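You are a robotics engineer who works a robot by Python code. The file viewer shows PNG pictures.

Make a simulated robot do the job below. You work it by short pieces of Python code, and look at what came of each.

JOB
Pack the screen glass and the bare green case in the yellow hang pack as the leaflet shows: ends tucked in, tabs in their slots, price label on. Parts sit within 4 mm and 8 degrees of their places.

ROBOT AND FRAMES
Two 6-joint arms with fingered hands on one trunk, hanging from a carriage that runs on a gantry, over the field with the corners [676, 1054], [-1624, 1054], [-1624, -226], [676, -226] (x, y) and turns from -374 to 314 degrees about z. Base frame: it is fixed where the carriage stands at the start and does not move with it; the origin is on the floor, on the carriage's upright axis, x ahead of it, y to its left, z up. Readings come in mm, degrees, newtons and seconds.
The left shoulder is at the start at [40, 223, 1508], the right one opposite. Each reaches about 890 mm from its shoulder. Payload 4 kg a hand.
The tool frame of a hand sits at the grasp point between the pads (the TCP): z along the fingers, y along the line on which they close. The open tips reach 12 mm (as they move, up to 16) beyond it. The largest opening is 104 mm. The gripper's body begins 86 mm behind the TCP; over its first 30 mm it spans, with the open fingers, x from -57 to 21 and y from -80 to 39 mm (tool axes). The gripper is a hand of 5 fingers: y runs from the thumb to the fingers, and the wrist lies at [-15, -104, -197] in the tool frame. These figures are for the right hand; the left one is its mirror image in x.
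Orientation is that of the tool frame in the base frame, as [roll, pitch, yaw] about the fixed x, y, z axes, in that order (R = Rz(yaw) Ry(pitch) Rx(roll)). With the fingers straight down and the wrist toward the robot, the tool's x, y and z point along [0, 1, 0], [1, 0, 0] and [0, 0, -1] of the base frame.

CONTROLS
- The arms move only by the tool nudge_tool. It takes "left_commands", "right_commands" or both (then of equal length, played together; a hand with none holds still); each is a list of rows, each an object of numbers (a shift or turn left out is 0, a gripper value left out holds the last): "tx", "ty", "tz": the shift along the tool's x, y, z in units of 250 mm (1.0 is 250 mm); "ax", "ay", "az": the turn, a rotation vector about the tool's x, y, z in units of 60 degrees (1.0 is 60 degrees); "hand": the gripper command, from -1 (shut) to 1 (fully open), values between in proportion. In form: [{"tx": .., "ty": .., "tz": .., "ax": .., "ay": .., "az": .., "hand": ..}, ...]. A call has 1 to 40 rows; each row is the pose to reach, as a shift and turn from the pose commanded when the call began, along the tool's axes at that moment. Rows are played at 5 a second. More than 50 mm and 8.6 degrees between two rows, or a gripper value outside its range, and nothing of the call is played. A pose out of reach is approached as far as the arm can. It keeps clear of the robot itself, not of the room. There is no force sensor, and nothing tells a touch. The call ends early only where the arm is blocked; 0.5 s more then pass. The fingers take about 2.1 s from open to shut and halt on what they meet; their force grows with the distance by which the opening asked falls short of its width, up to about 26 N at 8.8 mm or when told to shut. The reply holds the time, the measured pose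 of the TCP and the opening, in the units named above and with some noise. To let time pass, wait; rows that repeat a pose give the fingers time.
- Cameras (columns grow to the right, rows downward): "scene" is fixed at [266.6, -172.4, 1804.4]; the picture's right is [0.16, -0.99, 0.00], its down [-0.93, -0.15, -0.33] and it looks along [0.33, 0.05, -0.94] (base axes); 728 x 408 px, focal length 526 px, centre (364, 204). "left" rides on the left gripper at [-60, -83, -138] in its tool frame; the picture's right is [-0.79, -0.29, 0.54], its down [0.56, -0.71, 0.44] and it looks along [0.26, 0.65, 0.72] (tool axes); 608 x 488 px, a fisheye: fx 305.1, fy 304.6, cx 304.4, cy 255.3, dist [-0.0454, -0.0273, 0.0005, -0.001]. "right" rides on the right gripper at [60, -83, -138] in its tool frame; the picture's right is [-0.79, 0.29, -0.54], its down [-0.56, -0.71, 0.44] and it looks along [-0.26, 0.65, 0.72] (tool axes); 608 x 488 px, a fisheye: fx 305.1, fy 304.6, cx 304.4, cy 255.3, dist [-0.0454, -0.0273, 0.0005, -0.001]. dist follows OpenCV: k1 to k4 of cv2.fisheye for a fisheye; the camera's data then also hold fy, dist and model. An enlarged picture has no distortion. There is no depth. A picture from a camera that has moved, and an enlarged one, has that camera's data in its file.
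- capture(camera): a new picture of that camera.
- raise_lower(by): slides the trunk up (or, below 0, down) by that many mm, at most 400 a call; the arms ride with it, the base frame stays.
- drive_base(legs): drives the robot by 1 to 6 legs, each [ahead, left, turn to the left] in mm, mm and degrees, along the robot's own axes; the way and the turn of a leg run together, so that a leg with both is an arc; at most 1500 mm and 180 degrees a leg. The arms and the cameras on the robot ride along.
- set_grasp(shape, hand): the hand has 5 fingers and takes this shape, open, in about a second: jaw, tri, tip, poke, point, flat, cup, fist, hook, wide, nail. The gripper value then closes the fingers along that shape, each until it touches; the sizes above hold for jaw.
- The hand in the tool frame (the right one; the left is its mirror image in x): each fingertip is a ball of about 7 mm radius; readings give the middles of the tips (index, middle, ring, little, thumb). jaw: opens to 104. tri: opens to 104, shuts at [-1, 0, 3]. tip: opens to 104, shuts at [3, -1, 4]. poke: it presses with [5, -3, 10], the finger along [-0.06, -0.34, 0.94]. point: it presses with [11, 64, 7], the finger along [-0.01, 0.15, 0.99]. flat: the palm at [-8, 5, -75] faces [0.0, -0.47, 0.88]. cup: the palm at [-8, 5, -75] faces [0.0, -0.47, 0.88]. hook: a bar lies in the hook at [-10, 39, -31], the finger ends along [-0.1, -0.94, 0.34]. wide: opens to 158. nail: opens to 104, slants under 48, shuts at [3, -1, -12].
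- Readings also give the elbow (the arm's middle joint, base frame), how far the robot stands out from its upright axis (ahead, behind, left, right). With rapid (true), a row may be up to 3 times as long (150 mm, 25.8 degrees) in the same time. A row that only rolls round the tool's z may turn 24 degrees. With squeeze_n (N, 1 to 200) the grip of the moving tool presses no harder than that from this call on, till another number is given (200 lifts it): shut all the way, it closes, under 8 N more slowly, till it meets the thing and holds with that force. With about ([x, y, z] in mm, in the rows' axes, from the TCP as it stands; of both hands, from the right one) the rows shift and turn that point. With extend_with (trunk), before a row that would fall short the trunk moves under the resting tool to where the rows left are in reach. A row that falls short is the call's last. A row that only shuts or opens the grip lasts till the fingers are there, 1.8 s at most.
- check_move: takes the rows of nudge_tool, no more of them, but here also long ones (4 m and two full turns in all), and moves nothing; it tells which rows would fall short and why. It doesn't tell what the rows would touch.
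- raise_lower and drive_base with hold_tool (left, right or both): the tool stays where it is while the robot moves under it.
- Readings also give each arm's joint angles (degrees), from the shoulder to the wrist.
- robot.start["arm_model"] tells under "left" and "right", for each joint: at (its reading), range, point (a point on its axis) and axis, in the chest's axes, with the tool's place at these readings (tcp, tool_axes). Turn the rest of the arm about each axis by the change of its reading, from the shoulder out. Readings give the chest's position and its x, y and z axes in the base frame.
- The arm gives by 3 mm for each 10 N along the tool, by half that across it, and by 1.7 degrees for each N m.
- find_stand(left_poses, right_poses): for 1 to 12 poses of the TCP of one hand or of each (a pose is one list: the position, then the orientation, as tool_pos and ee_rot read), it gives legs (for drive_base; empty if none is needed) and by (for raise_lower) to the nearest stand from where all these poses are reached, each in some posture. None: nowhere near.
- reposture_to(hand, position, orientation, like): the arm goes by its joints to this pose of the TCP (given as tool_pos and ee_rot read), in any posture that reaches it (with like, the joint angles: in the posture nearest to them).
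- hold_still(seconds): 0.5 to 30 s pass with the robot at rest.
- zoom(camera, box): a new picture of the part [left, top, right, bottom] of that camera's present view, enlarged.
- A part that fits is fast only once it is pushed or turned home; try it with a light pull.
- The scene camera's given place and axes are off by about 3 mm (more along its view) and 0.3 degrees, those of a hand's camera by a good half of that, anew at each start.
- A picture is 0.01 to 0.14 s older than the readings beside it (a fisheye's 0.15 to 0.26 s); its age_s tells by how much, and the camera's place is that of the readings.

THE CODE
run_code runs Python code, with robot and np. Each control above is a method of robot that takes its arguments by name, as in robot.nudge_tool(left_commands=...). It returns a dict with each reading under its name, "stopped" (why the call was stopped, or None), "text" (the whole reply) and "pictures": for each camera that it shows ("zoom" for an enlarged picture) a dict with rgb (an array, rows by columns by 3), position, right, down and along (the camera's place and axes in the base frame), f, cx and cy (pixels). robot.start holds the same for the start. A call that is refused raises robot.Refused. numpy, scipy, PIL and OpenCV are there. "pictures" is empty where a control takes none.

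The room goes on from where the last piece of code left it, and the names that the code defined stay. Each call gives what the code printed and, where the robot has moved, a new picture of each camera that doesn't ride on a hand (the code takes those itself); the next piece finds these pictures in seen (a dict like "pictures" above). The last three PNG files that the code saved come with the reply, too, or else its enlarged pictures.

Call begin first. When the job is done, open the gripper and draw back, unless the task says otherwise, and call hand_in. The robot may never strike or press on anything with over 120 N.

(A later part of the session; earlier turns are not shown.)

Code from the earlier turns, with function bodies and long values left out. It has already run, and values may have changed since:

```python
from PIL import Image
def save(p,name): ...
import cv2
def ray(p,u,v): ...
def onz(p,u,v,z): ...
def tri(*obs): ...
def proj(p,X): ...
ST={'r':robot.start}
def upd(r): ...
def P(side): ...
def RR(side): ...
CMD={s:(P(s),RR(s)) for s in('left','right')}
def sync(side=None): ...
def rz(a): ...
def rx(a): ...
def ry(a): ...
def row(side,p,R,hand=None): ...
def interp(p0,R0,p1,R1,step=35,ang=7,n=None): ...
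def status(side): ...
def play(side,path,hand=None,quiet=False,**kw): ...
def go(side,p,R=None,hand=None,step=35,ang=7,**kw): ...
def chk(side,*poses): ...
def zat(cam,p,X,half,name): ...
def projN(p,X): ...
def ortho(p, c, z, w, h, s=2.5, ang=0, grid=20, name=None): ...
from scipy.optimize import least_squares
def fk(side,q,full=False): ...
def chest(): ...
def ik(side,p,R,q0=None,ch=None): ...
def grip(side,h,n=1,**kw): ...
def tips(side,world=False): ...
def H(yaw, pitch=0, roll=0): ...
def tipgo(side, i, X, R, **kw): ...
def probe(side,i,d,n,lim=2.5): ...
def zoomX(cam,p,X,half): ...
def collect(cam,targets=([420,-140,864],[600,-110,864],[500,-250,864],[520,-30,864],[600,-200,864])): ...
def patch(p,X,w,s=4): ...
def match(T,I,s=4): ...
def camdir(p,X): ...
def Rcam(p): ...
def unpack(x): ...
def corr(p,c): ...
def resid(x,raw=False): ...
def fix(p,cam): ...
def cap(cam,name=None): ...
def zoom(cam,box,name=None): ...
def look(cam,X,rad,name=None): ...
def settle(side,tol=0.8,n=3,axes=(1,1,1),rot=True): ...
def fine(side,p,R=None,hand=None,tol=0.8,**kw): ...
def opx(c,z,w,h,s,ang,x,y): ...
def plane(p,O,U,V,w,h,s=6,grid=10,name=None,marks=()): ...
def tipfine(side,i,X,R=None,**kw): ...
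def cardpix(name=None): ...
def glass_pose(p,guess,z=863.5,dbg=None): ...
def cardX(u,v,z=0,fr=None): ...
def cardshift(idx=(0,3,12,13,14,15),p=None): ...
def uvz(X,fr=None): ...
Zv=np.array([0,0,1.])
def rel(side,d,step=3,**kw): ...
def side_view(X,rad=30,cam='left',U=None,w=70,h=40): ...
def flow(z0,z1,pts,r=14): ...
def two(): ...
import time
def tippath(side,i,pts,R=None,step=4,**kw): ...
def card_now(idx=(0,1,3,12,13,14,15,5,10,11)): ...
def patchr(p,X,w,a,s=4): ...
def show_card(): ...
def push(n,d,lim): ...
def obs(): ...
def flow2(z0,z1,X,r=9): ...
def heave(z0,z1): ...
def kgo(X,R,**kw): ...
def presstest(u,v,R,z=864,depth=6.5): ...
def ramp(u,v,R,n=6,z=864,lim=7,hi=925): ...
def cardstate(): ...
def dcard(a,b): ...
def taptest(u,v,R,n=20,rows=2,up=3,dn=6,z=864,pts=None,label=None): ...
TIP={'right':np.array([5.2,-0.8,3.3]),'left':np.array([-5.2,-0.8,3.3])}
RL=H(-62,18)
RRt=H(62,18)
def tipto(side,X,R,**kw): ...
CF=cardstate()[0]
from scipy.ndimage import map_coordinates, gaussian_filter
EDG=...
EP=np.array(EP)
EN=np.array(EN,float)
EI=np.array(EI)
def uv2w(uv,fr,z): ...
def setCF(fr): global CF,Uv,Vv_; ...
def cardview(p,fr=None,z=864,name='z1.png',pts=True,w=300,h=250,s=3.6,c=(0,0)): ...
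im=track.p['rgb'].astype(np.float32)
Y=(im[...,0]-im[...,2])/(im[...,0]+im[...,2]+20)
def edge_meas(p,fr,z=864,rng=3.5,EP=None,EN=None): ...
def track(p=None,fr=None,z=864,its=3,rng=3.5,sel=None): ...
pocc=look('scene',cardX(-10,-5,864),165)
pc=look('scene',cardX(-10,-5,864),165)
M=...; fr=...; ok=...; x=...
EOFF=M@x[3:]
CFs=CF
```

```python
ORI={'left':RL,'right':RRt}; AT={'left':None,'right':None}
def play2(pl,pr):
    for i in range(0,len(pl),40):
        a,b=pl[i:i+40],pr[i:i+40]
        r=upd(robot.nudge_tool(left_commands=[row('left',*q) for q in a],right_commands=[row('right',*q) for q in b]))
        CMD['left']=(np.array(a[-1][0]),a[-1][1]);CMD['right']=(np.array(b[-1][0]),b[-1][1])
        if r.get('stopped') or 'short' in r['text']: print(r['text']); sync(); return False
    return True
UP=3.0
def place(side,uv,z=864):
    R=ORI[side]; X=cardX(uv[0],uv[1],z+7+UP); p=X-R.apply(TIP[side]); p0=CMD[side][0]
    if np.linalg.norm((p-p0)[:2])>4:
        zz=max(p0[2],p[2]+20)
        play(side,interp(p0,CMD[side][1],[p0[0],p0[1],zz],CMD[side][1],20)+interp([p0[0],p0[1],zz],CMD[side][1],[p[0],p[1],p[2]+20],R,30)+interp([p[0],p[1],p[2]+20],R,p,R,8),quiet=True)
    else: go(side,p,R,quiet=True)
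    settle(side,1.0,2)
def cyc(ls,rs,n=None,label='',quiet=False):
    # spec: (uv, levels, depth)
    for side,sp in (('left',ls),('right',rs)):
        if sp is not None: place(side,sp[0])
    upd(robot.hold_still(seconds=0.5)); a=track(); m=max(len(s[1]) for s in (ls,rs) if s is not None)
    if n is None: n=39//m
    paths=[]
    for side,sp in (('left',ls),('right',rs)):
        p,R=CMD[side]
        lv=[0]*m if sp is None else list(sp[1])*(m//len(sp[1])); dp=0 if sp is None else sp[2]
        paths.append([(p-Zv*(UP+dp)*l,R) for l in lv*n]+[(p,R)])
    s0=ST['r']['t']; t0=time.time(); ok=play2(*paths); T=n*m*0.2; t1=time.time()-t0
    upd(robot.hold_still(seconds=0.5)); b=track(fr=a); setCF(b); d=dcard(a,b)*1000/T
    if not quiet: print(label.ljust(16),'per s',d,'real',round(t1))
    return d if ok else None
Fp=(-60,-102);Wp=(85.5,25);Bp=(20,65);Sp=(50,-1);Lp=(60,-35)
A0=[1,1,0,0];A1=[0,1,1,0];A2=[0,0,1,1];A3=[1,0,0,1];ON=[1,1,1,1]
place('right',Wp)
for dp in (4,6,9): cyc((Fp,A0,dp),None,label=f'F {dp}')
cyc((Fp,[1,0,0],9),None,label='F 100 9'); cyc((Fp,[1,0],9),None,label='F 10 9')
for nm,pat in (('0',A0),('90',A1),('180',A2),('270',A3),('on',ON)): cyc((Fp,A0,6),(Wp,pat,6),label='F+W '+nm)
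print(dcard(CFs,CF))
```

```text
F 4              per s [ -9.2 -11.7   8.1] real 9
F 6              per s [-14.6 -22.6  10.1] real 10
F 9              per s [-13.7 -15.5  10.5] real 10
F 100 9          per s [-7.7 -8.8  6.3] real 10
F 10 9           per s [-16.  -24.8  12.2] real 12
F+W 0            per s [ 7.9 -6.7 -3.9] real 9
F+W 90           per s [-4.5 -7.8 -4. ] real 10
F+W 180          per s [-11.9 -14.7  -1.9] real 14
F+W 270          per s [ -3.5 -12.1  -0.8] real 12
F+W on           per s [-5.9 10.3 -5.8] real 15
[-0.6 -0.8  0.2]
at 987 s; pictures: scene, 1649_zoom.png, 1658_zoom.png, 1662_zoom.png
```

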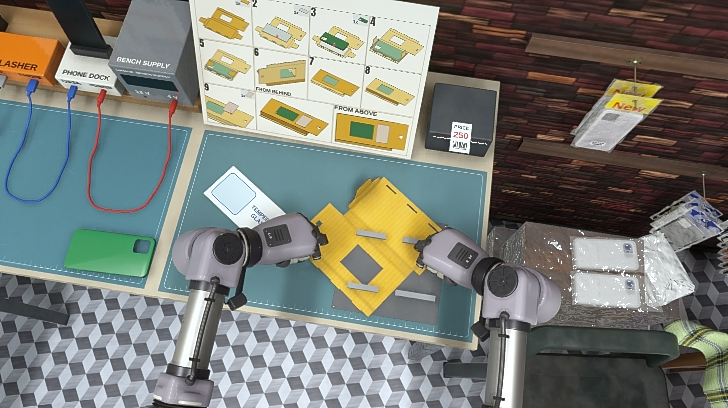

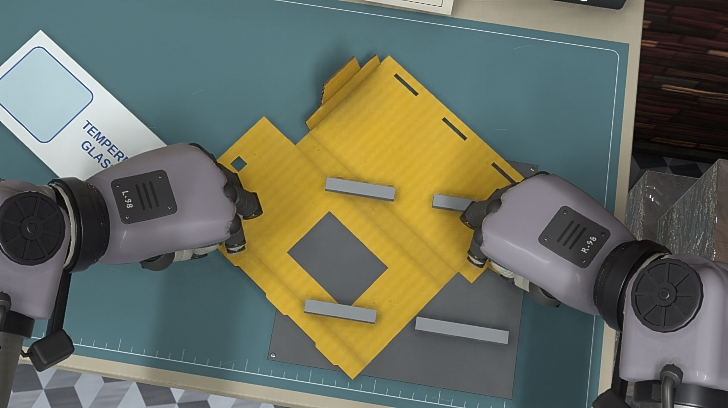

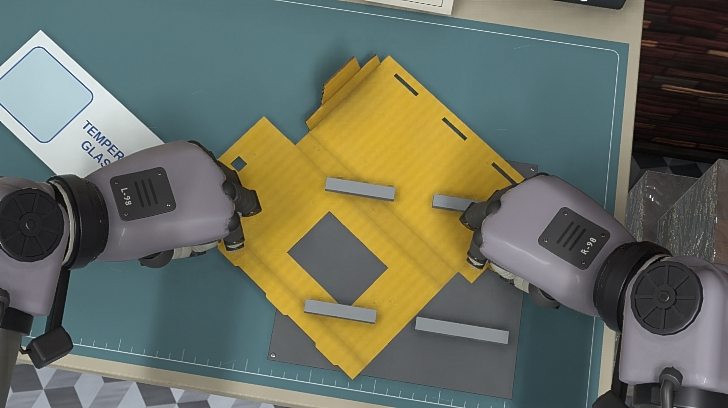

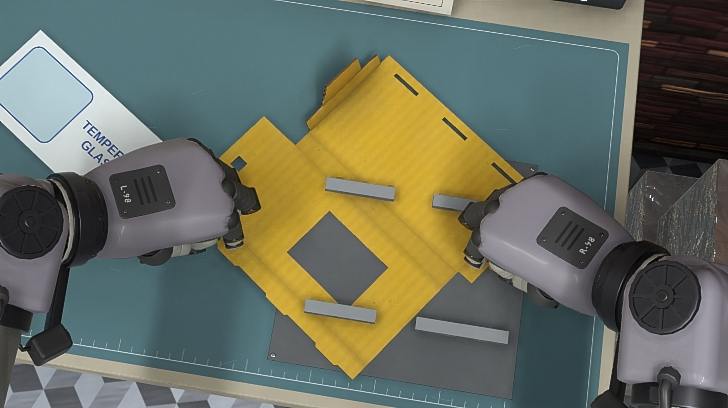

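```python
for nm2,pp in (('B',Bp),('S',Sp),('L',Lp)):
    for nm,pat in (('0',A0),('90',A1),('180',A2),('270',A3),('on',ON)): cyc((Fp,A0,6),(pp,pat,6),label=f'F+{nm2} '+nm)
    cyc((Fp,ON,6),(pp,A0,6),label=f'Fon+{nm2}')
print(dcard(CFs,CF))
save(track.p,'z1.png')
```

```text
F+B 0            per s [ 1.3  6.1 -1.3] real 14
F+B 90           per s [-7.3  9.2  8.1] real 14
F+B 180          per s [-8.   8.4  7.6] real 16
F+B 270          per s [-4.5  5.7  9.3] real 13
F+B on           per s [ 2.1 -2.5  2.3] real 16
Fon+B            per s [ 13.  -15.9  -6.5] real 13
F+S 0            per s [-1.6 -5.2  4.6] real 14
F+S 90           per s [-4.4 -1.  13. ] real 13
F+S 180          per s [-15.6 -31.4   7.9] real 15
F+S 270          per s [-14.5 -23.1  12.4] real 11
F+S on           per s [1.2 0.2 1.9] real 15
Fon+S            per s [  6.9 -62.8  -3.9] real 13
F+L 0            per s [ -1.8 -19.4   0.6] real 14
F+L 90           per s [ -6.5 -24.9   5.3] real 13
F+L 180          per s [ -5.9 -51.4   5.6] real 13
F+L 270          per s [ -8.1 -11.8   7.9] real 11
F+L on           per s [ 0.5 -4.   0.1] real 14
Fon+L            per s [  8.5 -38.   -5.8] real 12
[-1.  -2.7  0.7]
at 1184 s; pictures: scene, z1.png
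```

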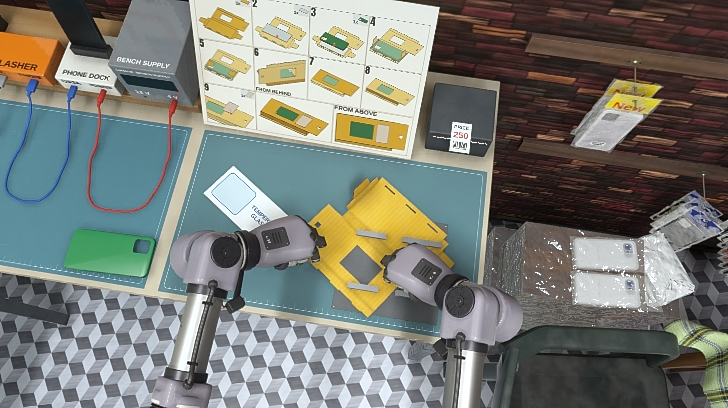

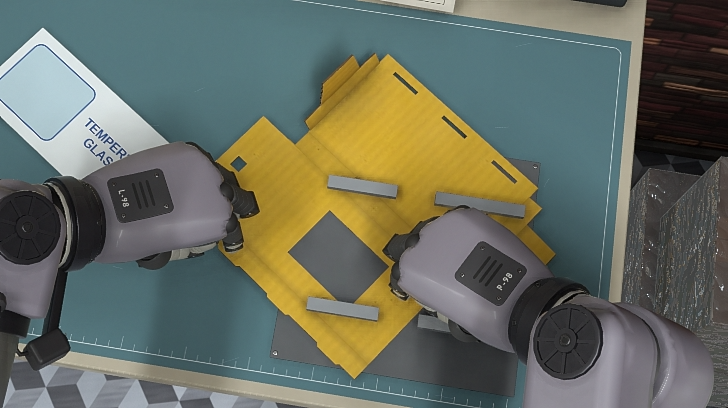

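```python
LL=(-70,-55);LS=(-62,-1);LB=(-45,35)
for pp in (LL,LS,LB):
    print([ (y,ik('left',cardX(*pp,874),H(y,18))[0][[1,3]].tolist()) for y in (-62,-80)])
ORI['left']=H(-75,18)
cyc(None,(Bp,A0,6),n=19,label='B')
def survey(l,ln,r,rn):
    for nm,pat in (('0',A0),('90',A1),('180',A2),('270',A3),('on',ON)): cyc((l,A0,6),(r,pat,6),n=6,label=f'{ln}+{rn} '+nm)
    cyc((l,ON,6),(r,A0,6),n=6,label=f'{ln}on+{rn}')
survey(LL,'L',Bp,'B'); survey(LL,'L',Wp,'W'); print(dcard(CFs,CF))
survey(LS,'S',Wp,'W'); print(dcard(CFs,CF))
save(track.p,'z1.png')
```

```text
[(-62, [-6.9076344288643705, 77.72662051134257]), (-80, [-4.311992711143489, 64.87701959679322])]
[(-62, [-10.343583815078922, 65.3886817950927]), (-80, [-7.453466074003498, 47.51141522490784])]
[(-62, [-13.25558198318587, 56.247570223662045]), (-80, [-9.851986880613566, 28.207961311416422])]
B                per s [ 1.6 18.2  2.3] real 23
L+B 0            per s [-1.2 -6.8  0.9] real 7
L+B 90           per s [1.4 6.7 0.2] real 8
L+B 180          per s [ 3.2 10.8 -0.7] real 8
L+B 270          per s [ 1.  21.1  4.4] real 9
L+B on           per s [2.3 0.7 1. ] real 8
Lon+B            per s [ 0.9 -3.7 -1.2] real 11
L+W 0            per s [ 4.5 -4.5 -4.2] real 7
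L+W 90           per s [  2.4  -3.1 -10.4] real 9
L+W 180          per s [ 0.2 -0.5 -8.9] real 6
L+W 270          per s [ 3.5 -2.7 -7.7] real 7
L+W on           per s [-17.7  23.3 -17.4] real 7
Lon+W            per s [ 0.2 -2.6 -0.3] real 7
[-0.9 -2.3  0.6]
S+W 0            per s [ 7.1  0.1 -6.1] real 7
S+W 90           per s [-4.2 11.7  2.4] real 8
S+W 180          per s [-9.3  7.3 -2. ] real 6
S+W 270          per s [ 2.9  5.9 -2.7] real 7
S+W on           per s [-14.1  18.5 -14.3] real 7
Son+W            per s [1.7 0.9 3.5] real 13
[-1.  -2.1  0.5]
at 1356 s; pictures: scene, z1.png
```

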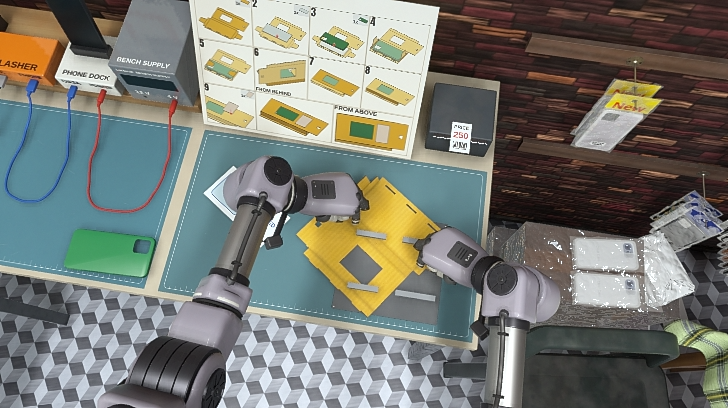

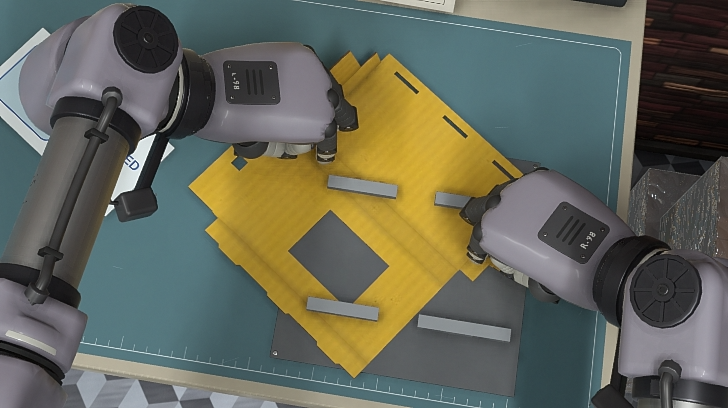

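```python
ORI['left']=H(-65,18)
LL=(-62,-78)
for dp in (4,6): cyc((LL,A0,dp),(Wp,ON,6),n=6,label=f'L{dp}+Won')
cyc((LL,A0,6),(Wp,ON,3.5),n=6,label='L+Won3.5')
cyc((LL,[1,0],7),(Wp,ON[:2],6),n=12,label='L10 7+Won')
cyc((LL,[1,-0.4],8),(Wp,ON[:2],6),n=12,label='L1,-.4 8+Won')
cyc((LL,[1,-0.8],10),(Wp,ON[:2],6),n=12,label='L1,-.8 10+Won')
cyc((LL,[1,1,-0.3],6),(Wp,ON[:3],6),n=8,label='L110+Won')
cyc((Fp,[1,-0.4],8),None,n=12,label='F1,-.4 8')
cyc((Fp,[1,-0.8],10),None,n=12,label='F1,-.8 10')
cyc((Fp,[1,1,-0.3],6),None,n=8,label='F110')
cyc((Fp,[1,1,-0.5],7),None,n=8,label='F11-.5')
cyc((Fp,A0,6),None,n=6,label='F')
print(dcard(CFs,CF))
save(track.p,'z1.png')
```

```text
L4+Won           per s [ 0.8  6.5 -3.7] real 10
L6+Won           per s [-18.8  24.4 -15.7] real 10
L+Won3.5         per s [ -9.5  16.2 -12.7] real 9
L10 7+Won        per s [ 0.7  7.9 -3.4] real 10
L1,-.4 8+Won     per s [-0.2  5.8 -3. ] real 9
L1,-.8 10+Won    per s [-15.8  19.4 -12.9] real 8
L110+Won         per s [-11.3  20.8 -14.3] real 9
F1,-.4 8         per s [-3.4 -4.4  4.2] real 8
F1,-.8 10        per s [-2.5 -5.   3.8] real 7
F110             per s [-14.5 -19.3   8.8] real 6
F11-.5           per s [ -9.8 -17.1   7. ] real 7
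F                per s [-12.3 -18.2  10.8] real 6
[-1.5 -1.9  0.3]
at 1453 s; pictures: scene, z1.png
```

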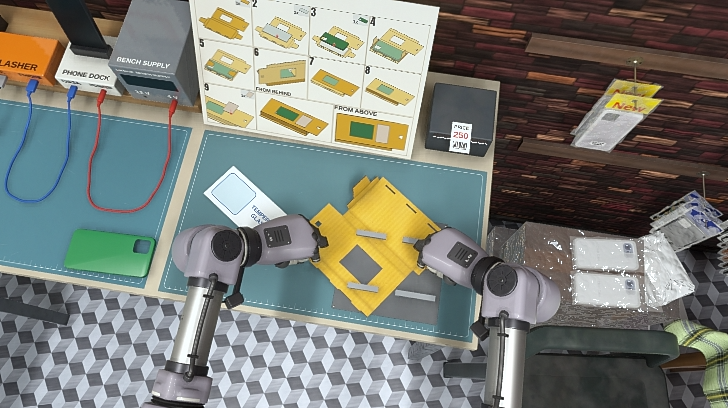

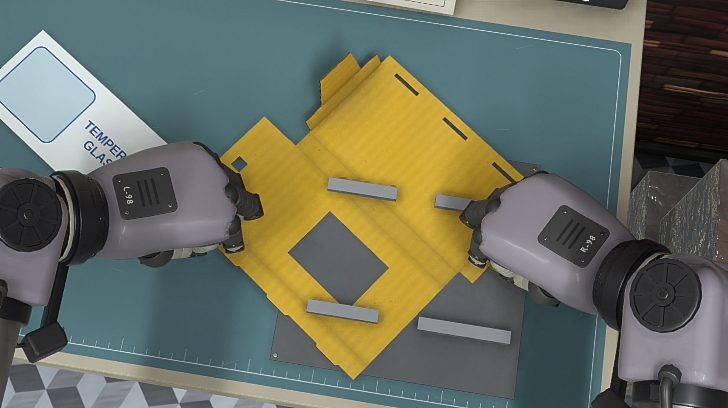

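```python
def lv(*d): return [(x+UP)/(UP+6) for x in d]   # depths in mm below first touch, for depth=6
for hi,lo in ((8,-3),(10,-2),(8,0)): cyc((LL,lv(hi,hi,lo,lo),6),(Wp,ON,6),n=6,label=f'L4r {hi},{lo}')
cyc((LL,lv(8,8,-2,-2),6),(Wp,ON,8.5),n=6,label=f'L4r 8,-2 W8.5')
for hi,lo in ((10,-4),(12,-6),(14,-8),(12,-3)): cyc((LL,lv(hi,lo),6),(Wp,ON[:2],7),n=12,label=f'L2r {hi},{lo}')
for hi,lo in ((9,-3),(11,-6),(13,-9),(12,-4)): cyc((Fp,lv(hi,lo),6),None,n=12,label=f'F2r {hi},{lo}')
for hi,lo in ((8,-2),(6,-1)): cyc((Fp,lv(hi,hi,lo,lo),6),None,n=6,label=f'F4r {hi},{lo}')
print(dcard(CFs,CF))
save(track.p,'z1.png')
```

```text
L4r 8,-3         per s [-14.9  26.2 -17.6] real 6
L4r 10,-2        per s [-1.1  6.8 -2.2] real 7
L4r 8,0          per s [ 2.3 -0.9 -1.5] real 6
L4r 8,-2 W8.5    per s [-14.1  26.  -15. ] real 7
L2r 10,-4        per s [-13.3  22.3 -16.9] real 9
L2r 12,-6        per s [-2.9  2.3  1.7] real 8
L2r 14,-8        per s [ 0.6  5.5 -1.7] real 12
L2r 12,-3        per s [-2.2  8.5 -5.8] real 10
F2r 9,-3         per s [-17.8 -21.8   9.2] real 9
F2r 11,-6        per s [ -8.  -11.5   7. ] real 10
F2r 13,-9        per s [-5.2 -8.2  5.6] real 6
F2r 12,-4        per s [-15.1 -19.4  12.6] real 8
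F4r 8,-2         per s [-16.3 -24.4  10.7] real 6
F4r 6,-1         per s [-10.5 -15.7   9.4] real 5
[-2.  -1.9  0.3]
at 1569 s; pictures: scene, z1.png
```

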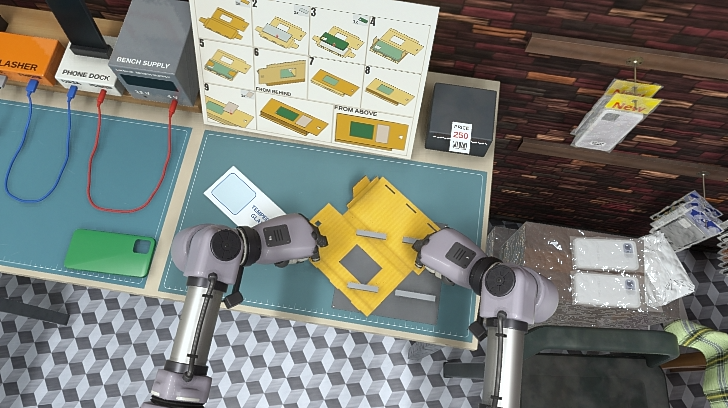

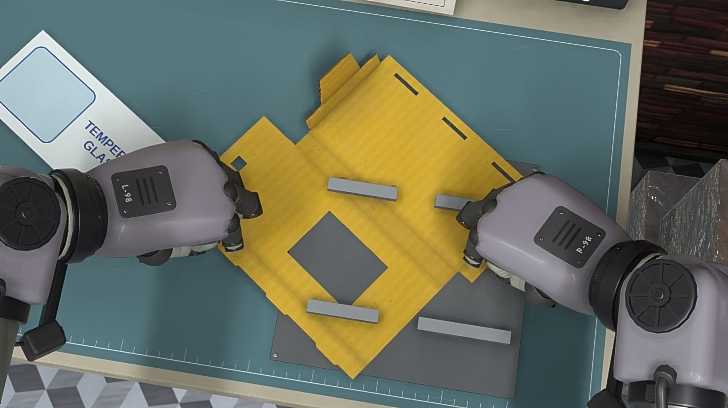

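```python
PT=dict(F=(-60,-102),LL=(-62,-78),LS=(-62,-1),W=(85.5,20),B=(-5,65),S=(50,-1),L=(60,-35))
def seq(*d): return list(d)
C4=lambda hi,lo,ph=0:[ [hi,hi,lo,lo][(k-ph)%4] for k in range(4)]
PR={ # name: (left point, depths, right point, depths)
'F4':('F',C4(8,-2.5),None,None),
'F4b':('F',C4(6.5,-3),None,None),
'F2':('F',[9,-3],None,None),
'FW180':('F',C4(7,-3),'W',C4(6,-3,2)),
'FB180':('F',C4(7,-3),'B',C4(6,-3,2)),
'FS180':('F',C4(7,-3),'S',C4(6,-3,2)),
'LWon':('LL',C4(6.5,-3),'W',[6]*4),
'LWon8':('LL',C4(8,-3.5),'W',[7.5]*4),
'LWon2':('LL',[10,-4],'W',[7]*2),
'SWon':('LS',C4(6,-3),'W',[6]*4),
'FWon':('F',C4(7,-3),'W',[6]*4),
'B':(None,None,'B',C4(6,-3)),
'W':(None,None,'W',C4(6,-3)),
}
EST={'F4':[-16,-24,11],'F4b':[-14,-21,10],'F2':[-17,-22,10],'FW180':[-12,-15,-2],'FB180':[-8,8,8],'FS180':[-15,-31,8],'LWon':[-17,23,-16],'LWon8':[-15,26,-16],'LWon2':[-13,22,-17],'SWon':[-14,18,-14],'FWon':[-6,10,-6],'B':[2,18,2],'W':[2,10,-15]}
EST={k:np.array(v,float) for k,v in EST.items()}; LAST={k:0 for k in PR}; LOG=[]; EPI=[0]
def episode(name,calls=3):
    lp_,ld,rp_,rd=PR[name]
    for side,pn in (('left',lp_),('right',rp_)):
        if pn is not None:
            if side=='left': ORI['left']=H(-78,18) if pn in('LS','LB') else H(-65,18)
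            place(side,PT[pn])
    a=CF; paths=[]
    for side,dd in (('left',ld),('right',rd)):
        p,R=CMD[side]
        if dd is None: paths.append([(p,R)]*(40*calls))
        else: paths.append([(p-Zv*(UP+dd[k%len(dd)]),R) for k in range(40*calls-1)]+[(p,R)])
    ok=play2(*paths)
    if not ok: return None
    upd(robot.hold_still(seconds=0.5)); b=track(fr=a)
    if b is None or track.info[1]>0.2: print('track trouble',track.info); return None
    setCF(b); return dcard(a,b)*1000/(8*calls)
def walk(minutes,wfun,stop=None,calls=3,verbose=False):
    t0=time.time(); used={}
    while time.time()-t0<minutes*60:
        st=dcard(CFs,CF)
        if stop is not None and stop(st): print('goal reached'); break
        w=wfun(st); EPI[0]+=1
        sc={k:EST[k]@w+0.12*np.linalg.norm(w)*min(EPI[0]-LAST[k],150) for k in PR}
        k=max(sc,key=sc.get); fresh=EPI[0]-LAST[k]>25
        d=episode(k,1 if fresh else calls)
        if d is None: break
        al=0.7 if fresh else 0.5
        EST[k]=(1-al)*EST[k]+al*d; LAST[k]=EPI[0]; LOG.append((k,st,d)); used.setdefault(k,[]).append(d)
        if verbose: print(k,d,dcard(CFs,CF))
    for k,v in used.items(): print(k.ljust(7),len(v),'mean',np.mean(v,0),'last',v[-1])
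    print('state',dcard(CFs,CF),'t',ST['r']['t'],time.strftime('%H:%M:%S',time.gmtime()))
wA=lambda st:np.array([-1,np.clip(-0.6*(st[1]+1.0),-1.5,1.5),np.clip(-1.0*(st[2]-0.0),-1.5,1.5)])
walk(9,wA,verbose=True); cardview(track.p,pts=False)
```

```text
LWon [ 1.   3.8 -3. ] [-2.  -1.8  0.2]
LWon8 [ 0.1  1.3 -0.7] [-2.  -1.8  0.2]
LWon2 [-0.9  9.3 -6.3] [-2.  -1.6  0.1]
SWon [-4.9  6.9 -4.9] [-2.1 -1.4 -0.1]
F2 [-11.5 -15.4   9.7] [-2.4 -1.8  0.2]
SWon [-2.1  5.9 -3.9] [-2.5 -1.7  0.1]
LWon [-1.4 10.7 -7.7] [-2.5 -1.4 -0.1]
F4 [-17.  -24.2  13.8] [-2.9 -2.   0.2]
LWon2 [ -6.   33.6 -28. ] [-3.1 -1.2 -0.5]
F4 [-17.  -24.4  11.6] [-3.5 -1.8 -0.2]
LWon2 [  2.   23.3 -19.5] [-3.4 -1.2 -0.6]
F4 [-20.7 -30.5  14.6] [-3.9 -1.9 -0.3]
FB180 [-12.4  -4.6  10.7] [-4.2 -2.  -0. ]
LWon    2 mean [-0.2  7.2 -5.3] last [-1.4 10.7 -7.7]
LWon8   1 mean [ 0.1  1.3 -0.7] last [ 0.1  1.3 -0.7]
LWon2   3 mean [ -1.6  22.  -17.9] last [  2.   23.3 -19.5]
SWon    2 mean [-3.5  6.4 -4.4] last [-2.1  5.9 -3.9]
F2      1 mean [-11.5 -15.4   9.7] last [-11.5 -15.4   9.7]
F4      3 mean [-18.2 -26.4  13.3] last [-20.7 -30.5  14.6]
FB180   1 mean [-12.4  -4.6  10.7] last [-12.4  -4.6  10.7]
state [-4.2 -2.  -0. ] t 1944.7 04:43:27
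at 1945 s; pictures: scene, z1.png
```

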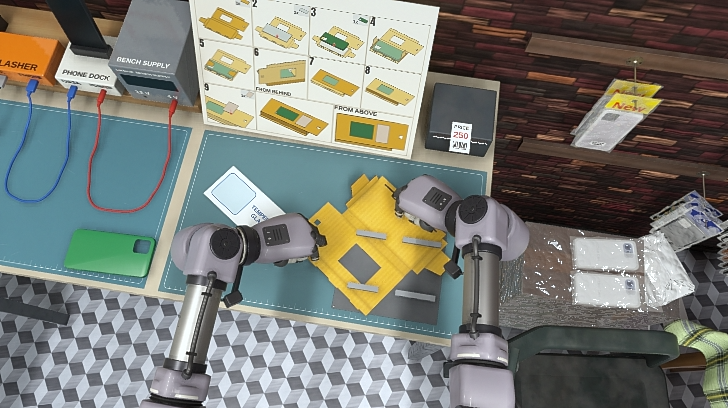

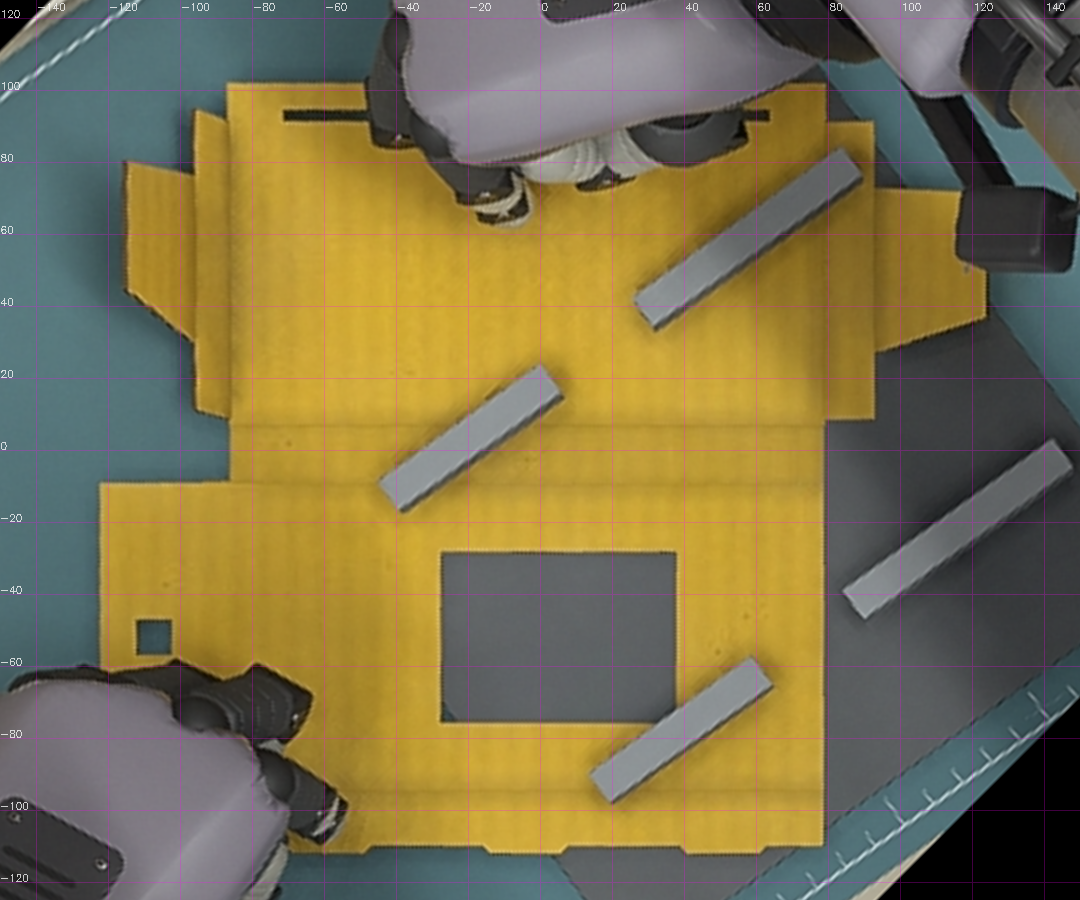

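```python
import inspect,time
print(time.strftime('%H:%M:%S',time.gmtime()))
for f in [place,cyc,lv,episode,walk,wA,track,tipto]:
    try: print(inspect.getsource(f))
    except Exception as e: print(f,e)
print(PT); print(PR); print(ORI); print(EST); print(C4)
p=cap('scene','s0')
z=zoom('scene',[300,80,560,300],'z0')
```

```text
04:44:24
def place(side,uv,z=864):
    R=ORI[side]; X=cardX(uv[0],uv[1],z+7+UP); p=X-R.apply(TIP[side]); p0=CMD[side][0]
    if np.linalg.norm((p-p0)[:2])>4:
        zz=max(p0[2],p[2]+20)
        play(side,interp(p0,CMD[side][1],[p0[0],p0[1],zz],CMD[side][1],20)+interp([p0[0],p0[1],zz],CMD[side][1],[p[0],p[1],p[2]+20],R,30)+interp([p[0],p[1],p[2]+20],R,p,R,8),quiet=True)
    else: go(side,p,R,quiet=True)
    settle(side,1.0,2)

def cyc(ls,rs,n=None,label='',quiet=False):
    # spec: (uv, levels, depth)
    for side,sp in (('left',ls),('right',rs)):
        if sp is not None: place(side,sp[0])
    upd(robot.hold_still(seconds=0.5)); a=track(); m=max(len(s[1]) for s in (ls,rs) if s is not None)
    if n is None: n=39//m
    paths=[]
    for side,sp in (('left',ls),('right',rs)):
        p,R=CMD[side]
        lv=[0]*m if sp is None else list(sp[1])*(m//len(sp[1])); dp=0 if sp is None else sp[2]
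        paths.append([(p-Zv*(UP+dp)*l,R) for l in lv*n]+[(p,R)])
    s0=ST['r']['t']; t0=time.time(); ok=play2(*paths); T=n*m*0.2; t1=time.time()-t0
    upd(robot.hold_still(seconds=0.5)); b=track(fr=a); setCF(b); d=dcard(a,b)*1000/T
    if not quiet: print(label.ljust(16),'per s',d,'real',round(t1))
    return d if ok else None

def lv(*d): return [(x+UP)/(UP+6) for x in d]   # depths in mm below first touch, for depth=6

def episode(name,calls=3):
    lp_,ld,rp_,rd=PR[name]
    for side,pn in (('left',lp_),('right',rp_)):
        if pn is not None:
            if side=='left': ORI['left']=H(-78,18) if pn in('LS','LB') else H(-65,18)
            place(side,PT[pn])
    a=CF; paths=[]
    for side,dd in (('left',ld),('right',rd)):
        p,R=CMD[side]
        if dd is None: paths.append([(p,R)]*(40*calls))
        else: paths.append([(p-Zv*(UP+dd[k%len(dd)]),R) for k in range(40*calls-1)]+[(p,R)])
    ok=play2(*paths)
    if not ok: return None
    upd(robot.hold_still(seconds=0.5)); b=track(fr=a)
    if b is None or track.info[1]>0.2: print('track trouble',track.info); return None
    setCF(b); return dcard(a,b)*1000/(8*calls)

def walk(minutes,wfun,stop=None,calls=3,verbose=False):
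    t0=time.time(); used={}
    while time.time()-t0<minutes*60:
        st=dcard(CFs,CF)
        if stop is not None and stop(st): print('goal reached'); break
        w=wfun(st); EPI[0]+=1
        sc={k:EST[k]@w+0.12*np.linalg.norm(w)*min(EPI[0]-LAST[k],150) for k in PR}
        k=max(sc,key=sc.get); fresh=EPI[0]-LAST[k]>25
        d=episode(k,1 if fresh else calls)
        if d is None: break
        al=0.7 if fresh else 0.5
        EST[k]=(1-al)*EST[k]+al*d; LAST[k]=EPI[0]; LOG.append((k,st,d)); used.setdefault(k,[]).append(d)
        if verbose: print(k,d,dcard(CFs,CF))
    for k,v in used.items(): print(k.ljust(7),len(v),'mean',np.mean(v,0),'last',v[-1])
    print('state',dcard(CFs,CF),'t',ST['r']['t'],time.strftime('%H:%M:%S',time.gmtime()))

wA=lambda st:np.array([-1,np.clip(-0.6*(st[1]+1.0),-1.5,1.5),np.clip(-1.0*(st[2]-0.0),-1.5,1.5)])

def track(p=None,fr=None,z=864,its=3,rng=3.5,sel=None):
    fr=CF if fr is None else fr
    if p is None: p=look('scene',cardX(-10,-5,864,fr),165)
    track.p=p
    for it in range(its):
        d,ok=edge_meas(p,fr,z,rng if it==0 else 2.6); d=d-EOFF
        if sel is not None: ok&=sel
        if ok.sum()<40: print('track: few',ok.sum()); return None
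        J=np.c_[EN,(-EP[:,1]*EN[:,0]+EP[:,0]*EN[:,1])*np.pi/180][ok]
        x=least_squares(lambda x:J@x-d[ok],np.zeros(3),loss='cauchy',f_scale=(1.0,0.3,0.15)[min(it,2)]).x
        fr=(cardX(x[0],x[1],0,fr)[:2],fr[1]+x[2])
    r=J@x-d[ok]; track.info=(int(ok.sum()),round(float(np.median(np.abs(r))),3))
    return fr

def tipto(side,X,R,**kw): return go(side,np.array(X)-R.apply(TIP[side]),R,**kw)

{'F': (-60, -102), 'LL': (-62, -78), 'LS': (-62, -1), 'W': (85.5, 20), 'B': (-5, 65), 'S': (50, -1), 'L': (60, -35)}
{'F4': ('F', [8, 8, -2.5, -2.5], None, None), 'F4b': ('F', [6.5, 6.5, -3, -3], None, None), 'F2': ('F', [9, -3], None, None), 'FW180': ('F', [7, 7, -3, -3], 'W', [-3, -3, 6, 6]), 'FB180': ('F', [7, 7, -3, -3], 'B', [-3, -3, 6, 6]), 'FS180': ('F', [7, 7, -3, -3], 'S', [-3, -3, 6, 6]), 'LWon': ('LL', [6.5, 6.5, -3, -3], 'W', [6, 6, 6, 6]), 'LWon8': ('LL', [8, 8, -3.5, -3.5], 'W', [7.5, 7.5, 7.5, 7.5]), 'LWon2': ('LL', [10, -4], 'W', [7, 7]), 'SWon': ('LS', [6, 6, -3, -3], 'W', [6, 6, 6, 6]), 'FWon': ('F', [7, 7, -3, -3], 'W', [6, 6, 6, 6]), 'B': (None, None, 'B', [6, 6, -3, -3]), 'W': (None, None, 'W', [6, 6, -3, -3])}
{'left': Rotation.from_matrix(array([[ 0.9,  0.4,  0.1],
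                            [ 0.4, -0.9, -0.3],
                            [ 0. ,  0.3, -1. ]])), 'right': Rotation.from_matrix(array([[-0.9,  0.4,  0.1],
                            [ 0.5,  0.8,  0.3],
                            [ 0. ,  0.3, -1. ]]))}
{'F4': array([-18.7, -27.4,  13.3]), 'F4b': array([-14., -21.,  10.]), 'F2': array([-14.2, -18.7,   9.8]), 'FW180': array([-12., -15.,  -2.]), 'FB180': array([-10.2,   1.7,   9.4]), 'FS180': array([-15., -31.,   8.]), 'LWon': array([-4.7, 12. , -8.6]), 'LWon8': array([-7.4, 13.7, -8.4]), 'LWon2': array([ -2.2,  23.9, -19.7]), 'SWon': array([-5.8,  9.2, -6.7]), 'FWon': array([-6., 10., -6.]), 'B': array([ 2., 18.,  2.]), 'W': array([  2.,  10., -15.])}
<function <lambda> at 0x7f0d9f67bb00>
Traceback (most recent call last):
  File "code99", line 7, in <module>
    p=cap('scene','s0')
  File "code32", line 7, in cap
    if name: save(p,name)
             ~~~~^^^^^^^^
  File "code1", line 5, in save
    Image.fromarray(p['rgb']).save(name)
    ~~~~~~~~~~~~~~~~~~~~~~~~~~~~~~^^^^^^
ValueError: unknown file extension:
at 1945 s; pictures: none, as the robot has not moved
```

```python
p=cap('scene','s0.png')
p=look('scene',cardX(-10,-5,864),190,'z0.png')
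```

```text
at 1945 s; pictures: s0.png, z0.png
```

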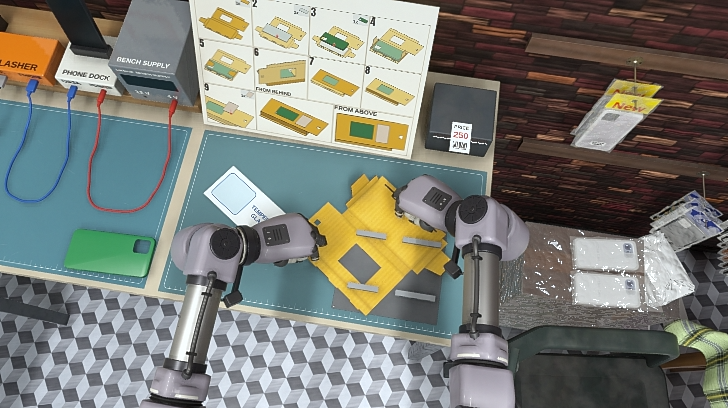

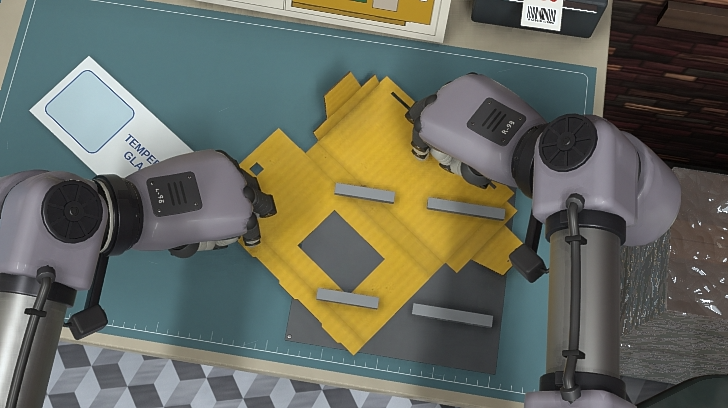

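```python
def ep(lp_,ld,rp_,rd,rows=40,lab=None,quiet=False):
    # lp_/rp_: (u,v) or name; ld/rd: depth lists (mm below first touch)
    t0=time.time()
    for side,pn in (('left',lp_),('right',rp_)):
        if pn is not None:
            if side=='left': ORI['left']=H(-78,18) if pn in('LS','LB') else H(-65,18)
            place(side,PT[pn] if isinstance(pn,str) else pn)
    a=CF; paths=[]
    for side,dd in (('left',ld),('right',rd)):
        p,R=CMD[side]
        if dd is None: paths.append([(p,R)]*rows)
        else: paths.append([(p-Zv*(UP+dd[k%len(dd)]),R) for k in range(rows-1)]+[(p,R)])
    t1=time.time(); ok=play2(*paths); t2=time.time()
    if not ok: print('stopped'); return None
    upd(robot.hold_still(seconds=0.5)); b=track(fr=a)
    if b is None or track.info[1]>0.2: print('track trouble',track.info); return None
    setCF(b); d=dcard(a,b)*1000/(0.2*rows)
    if not quiet: print((lab or f'{lp_}{ld} {rp_}{rd}').ljust(44),d,'| st',dcard(CFs,CF),'| real',round(t2-t1),round(time.time()-t0))
    return d
setCF(track())
for dd in ([3,3,-3,-3],[6,6,-3,-3],[10,10,-3,-3],[10,10,10,-3,-3,-3],[10,-3,-3],[10,10,1,1]):
    if ep(None,None,'B',dd) is None: break
```

```text
NoneNone B[3, 3, -3, -3]                     [ 2.5 23.3  3.6] | st [-4.2 -1.9 -0. ] | real 8 14
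NoneNone B[6, 6, -3, -3]                     [ 1.5 26.4  5.1] | st [-4.2 -1.6  0. ] | real 9 14
NoneNone B[10, 10, -3, -3]                   [ 1.8 23.   3.2] | st [-4.2 -1.5  0.1] | real 11 16
NoneNone B[10, 10, 10, -3, -3, -3]           [ 2.5 15.7  3.1] | st [-4.2 -1.3  0.1] | real 9 14
NoneNone B[10, -3, -3]                       [ 0.1 21.5  4. ] | st [-4.2 -1.2  0.1] | real 7 11
NoneNone B[10, 10, 1, 1]                     [1.  4.2 9.1] | st [-4.1 -1.1  0.2] | real 10 14
at 2005 s; pictures: scene, 2526_zoom.png, 2531_zoom.png, 2536_zoom.png
```

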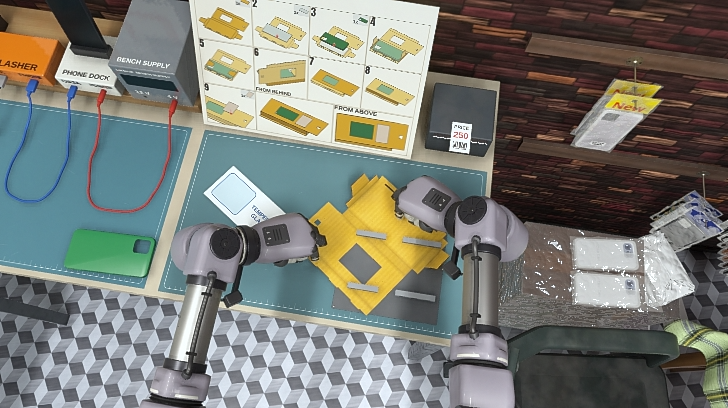

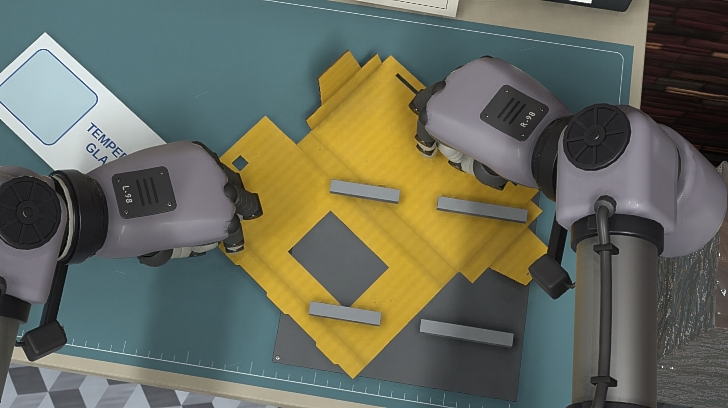

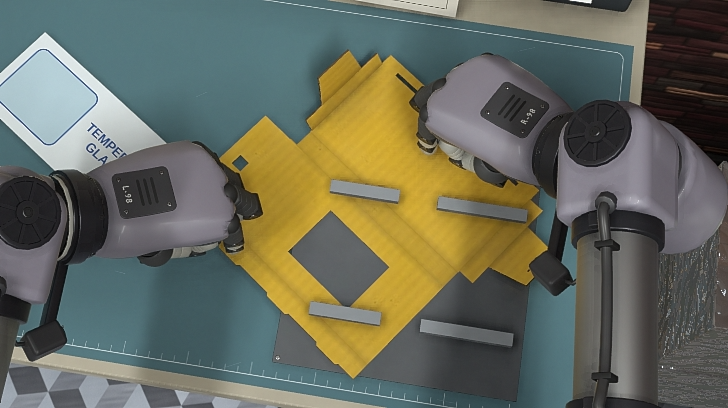

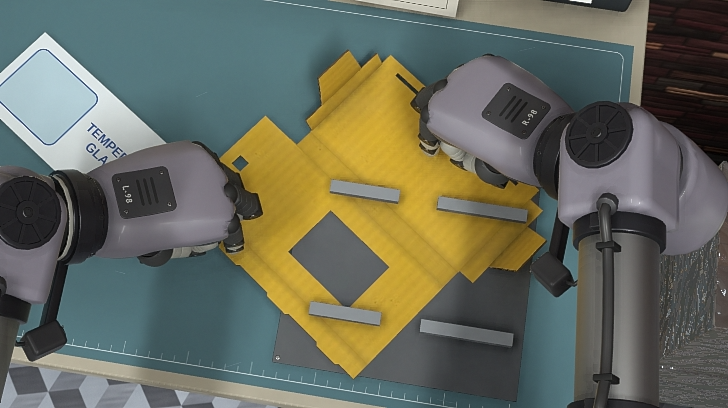

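```python
for dd in ([1.5,1.5,-2,-2],[0.5,0.5,-2,-2],[3,-3],[2,-4],[3,-3,-3],[2,-3,-3,-3],list(np.linspace(-1,2,20))+list(np.linspace(2,-1,20))):
    if ep(None,None,'B',dd,lab=str(np.round(dd[:4],1))) is None: break
z=look('scene',cardX(90,50,864),60,'z0.png')
```

```text
[ 1.5  1.5 -2.  -2. ]                        [ 2.1  8.7 -0.1] | st [-4.1 -1.1  0.2] | real 12 16
[ 0.5  0.5 -2.  -2. ]                        [0.5 0.8 0.1] | st [-4.1 -1.1  0.2] | real 9 14
[ 3 -3]                                      [2.7 9.6 1.5] | st [-4.1 -1.   0.2] | real 13 18
[ 2 -4]                                      [-1.7 -1.   2.4] | st [-4.1 -1.   0.2] | real 9 15
[ 3 -3 -3]                                   [0.6 0.6 0.1] | st [-4.1 -1.   0.2] | real 11 16
[ 2 -3 -3 -3]                                [-0.6  0.6  0.9] | st [-4.1 -1.   0.2] | real 7 12
[-1.  -0.8 -0.7 -0.5]                        [-0.2 -0.   0.2] | st [-4.1 -1.   0.2] | real 7 13
at 2073 s; pictures: scene, z0.png
```

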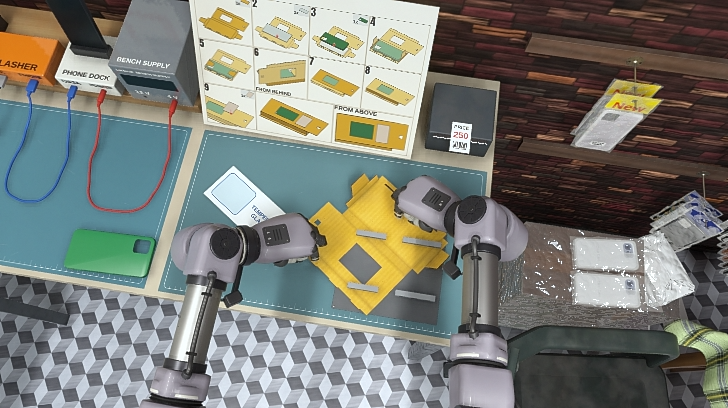

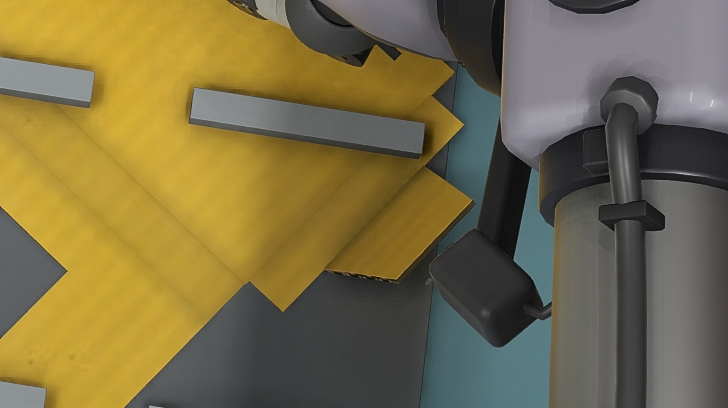

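```python
for dd in ([6,-4],[8,-6],[10,-8],[12,-12],[6,-3,-3],[5,5,-5]):
    if ep(None,None,'B',dd) is None: break
for dd in ([8,8,-2.5,-2.5],[11,-6],[13,-9],[8,8,-5]):
    if ep('F',dd,None,None) is None: break
```

```text
NoneNone B[6, -4]                            [1.4 7.6 0.4] | st [-4.1 -0.9  0.2] | real 13 19
NoneNone B[8, -6]                            [ 0.6 13.8  2.6] | st [-4.1 -0.8  0.3] | real 12 18
NoneNone B[10, -8]                           [ 3.6 21.2  0.5] | st [-4.1 -0.6  0.3] | real 12 17
NoneNone B[12, -12]                          [-2.7 12.8  5.1] | st [-4.1 -0.5  0.3] | real 16 22
NoneNone B[6, -3, -3]                        [ 3.7 14.3  0.5] | st [-4.1 -0.4  0.3] | real 9 14
NoneNone B[5, 5, -5]                         [ 5.2 27.2  1.9] | st [-4.  -0.2  0.3] | real 13 20
F[8, 8, -2.5, -2.5] NoneNone                 [-11.  -16.3  10. ] | st [-4.1 -0.3  0.4] | real 15 20
F[11, -6] NoneNone                           [-3.4 -9.3  4.9] | st [-4.1 -0.4  0.4] | real 10 16
F[13, -9] NoneNone                           [ -8.  -14.5   6.9] | st [-4.2 -0.5  0.5] | real 10 15
F[8, 8, -5] NoneNone                         [-15.1 -25.5  10.9] | st [-4.3 -0.7  0.6] | real 11 16
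at 2173 s; pictures: scene, 2637_zoom.png, 2643_zoom.png, 2650_zoom.png
```

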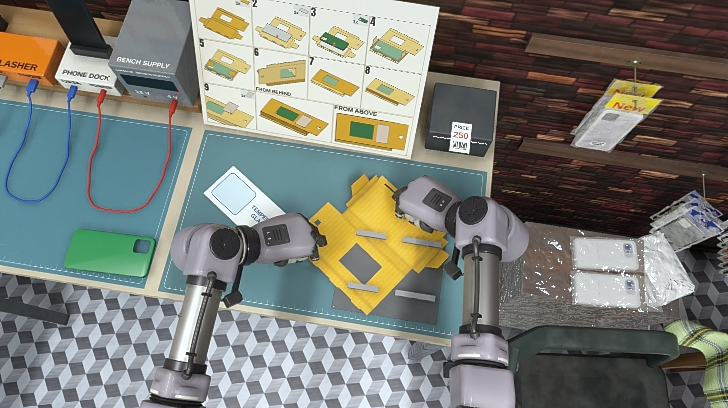

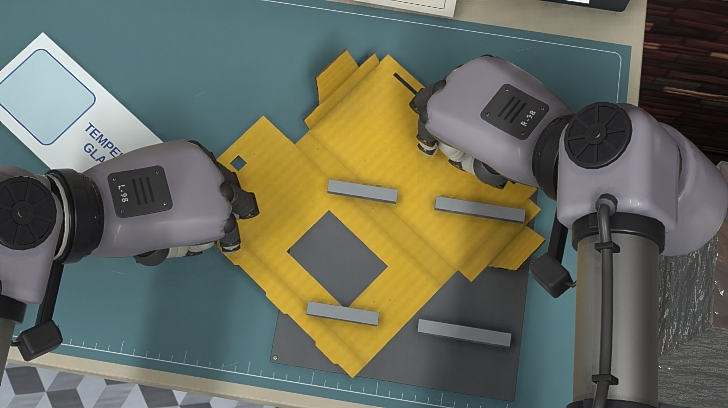

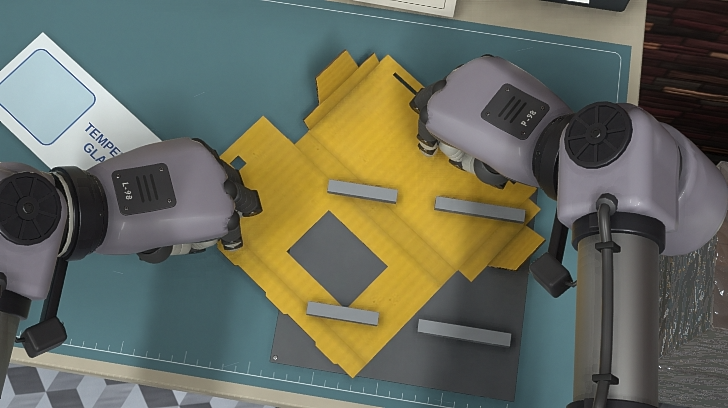

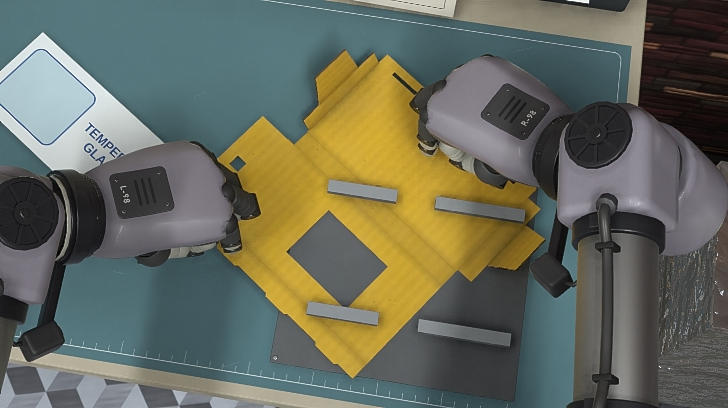

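```python
BARS={1:(427,437,-123,-178),2:(427,437,-208,-280),3:(527,537,-123,-178),4:(527,537,-208,-280)}
def barsuv():
    return {k:np.array([uvz([x,y,864])[:2] for x,y in ((b[0],b[2]),(b[1],b[2]),(b[1],b[3]),(b[0],b[3]))]) for k,b in BARS.items()}
for k,v in barsuv().items(): print(k,v.tolist() and np.round(v,1).tolist())
PT['LB']=(-62,35)
hi,lo=6,-3.5
PAT={'0':([hi,hi,lo,lo],[hi,hi,lo,lo]),'90':([hi,hi,lo,lo],[lo,hi,hi,lo]),'180':([hi,hi,lo,lo],[lo,lo,hi,hi]),'270':([hi,hi,lo,lo],[hi,lo,lo,hi]),'lon':([hi]*4,[hi,hi,lo,lo]),'ron':([hi,hi,lo,lo],[hi]*4),'l':([hi,hi,lo,lo],None),'r':(None,[hi,hi,lo,lo])}
EXTRA={'F':2.0,'LL':1.0,'LS':0.5,'LB':0.5}
TAB={}
def prim(l,r,k,rows=40,quiet=False):
    a,b=PAT[k]
    if a is not None: a=[x+EXTRA.get(l,0) if x>0 else x+0.5*EXTRA.get(l,0) for x in a]
    d=ep(l if a is not None else None,a,r if b is not None else None,b,rows,lab=f'{l} {r} {k}',quiet=quiet)
    if d is not None: TAB.setdefault((l,r,k),[]).append((dcard(CFs,CF),d,rows))
    return d
t0=time.time()
for l,r in (('LL','B'),('LS','B'),('F','B'),('F','S')):
    for k in ('0','90','180','270','lon','ron'):
        if prim(l,r,k) is None: raise SystemExit
print(time.time()-t0)
```

```text
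1 [[22.2, -103.0], [16.4, -94.8], [61.4, -63.2], [67.2, -71.3]]
2 [[91.7, -54.1], [86.0, -45.9], [144.9, -4.5], [150.7, -12.7]]
3 [[-35.3, -21.1], [-41.0, -12.9], [4.0, 18.7], [9.7, 10.5]]
4 [[34.3, 27.7], [28.5, 35.9], [87.4, 77.3], [93.2, 69.1]]
LL B 0                                       [-0.6 -2.7  0.4] | st [-4.3 -0.7  0.6] | real 13 21
LL B 90                                      [ 1.7 12.2  2.1] | st [-4.3 -0.7  0.6] | real 10 15
LL B 180                                     [ 2.3 18.5  3.8] | st [-4.3 -0.5  0.6] | real 11 16
LL B 270                                     [ 1.  14.2  3. ] | st [-4.3 -0.4  0.7] | real 11 18
LL B lon                                     [ 0.2  0.1 -0.6] | st [-4.3 -0.4  0.6] | real 9 14
LL B ron                                     [1.4 1.4 1.2] | st [-4.3 -0.4  0.7] | real 10 15
LS B 0                                       [ 5.  20.3  4.9] | st [-4.2 -0.2  0.7] | real 8 14
LS B 90                                      [ 1.5 25.4  8.5] | st [-4.2 -0.   0.8] | real 12 18
LS B 180                                     [ 0.7 18.3 13.5] | st [-4.2  0.1  0.9] | real 13 18
LS B 270                                     [ 0.3 17.7  8.1] | st [-4.2  0.3  0.9] | real 12 17
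LS B lon                                     [0.4 4.3 7.9] | st [-4.2  0.3  1. ] | real 15 21
LS B ron                                     [1.7 1.6 2.2] | st [-4.2  0.3  1. ] | real 14 23
F B 0                                        [-0.8 -3.3  2.8] | st [-4.2  0.3  1. ] | real 13 23
F B 90                                       [-1.8 15.6  4.1] | st [-4.2  0.4  1.1] | real 14 21
F B 180                                      [-12.9  16.7  11.1] | st [-4.3  0.6  1.2] | real 12 18
F B 270                                      [-6.5 -7.6  8.3] | st [-4.4  0.5  1.2] | real 11 18
F B lon                                      [ 2.2 -8.3 -0.8] | st [-4.4  0.4  1.2] | real 12 20
F B ron                                      [1.9 1.2 2.6] | st [-4.4  0.4  1.2] | real 10 16
F S 0                                        [ -4.5 -16.1   6.3] | st [-4.4  0.3  1.3] | real 11 19
F S 90                                       [-8.3 -9.8 13. ] | st [-4.5  0.2  1.4] | real 12 17
F S 180                                      [-13.9 -31.4   9.3] | st [-4.6 -0.   1.5] | real 15 21
F S 270                                      [ -8.7 -26.6  11.8] | st [-4.6 -0.2  1.6] | real 13 19
F S lon                                      [  8.9 -56.9  -4.6] | st [-4.5 -0.7  1.5] | real 17 24
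F S ron                                      [3.5 1.5 1.1] | st [-4.5 -0.7  1.5] | real 15 22
448.84363293647766
at 2441 s; pictures: scene, 2835_zoom.png, 2844_zoom.png, 2853_zoom.png
```

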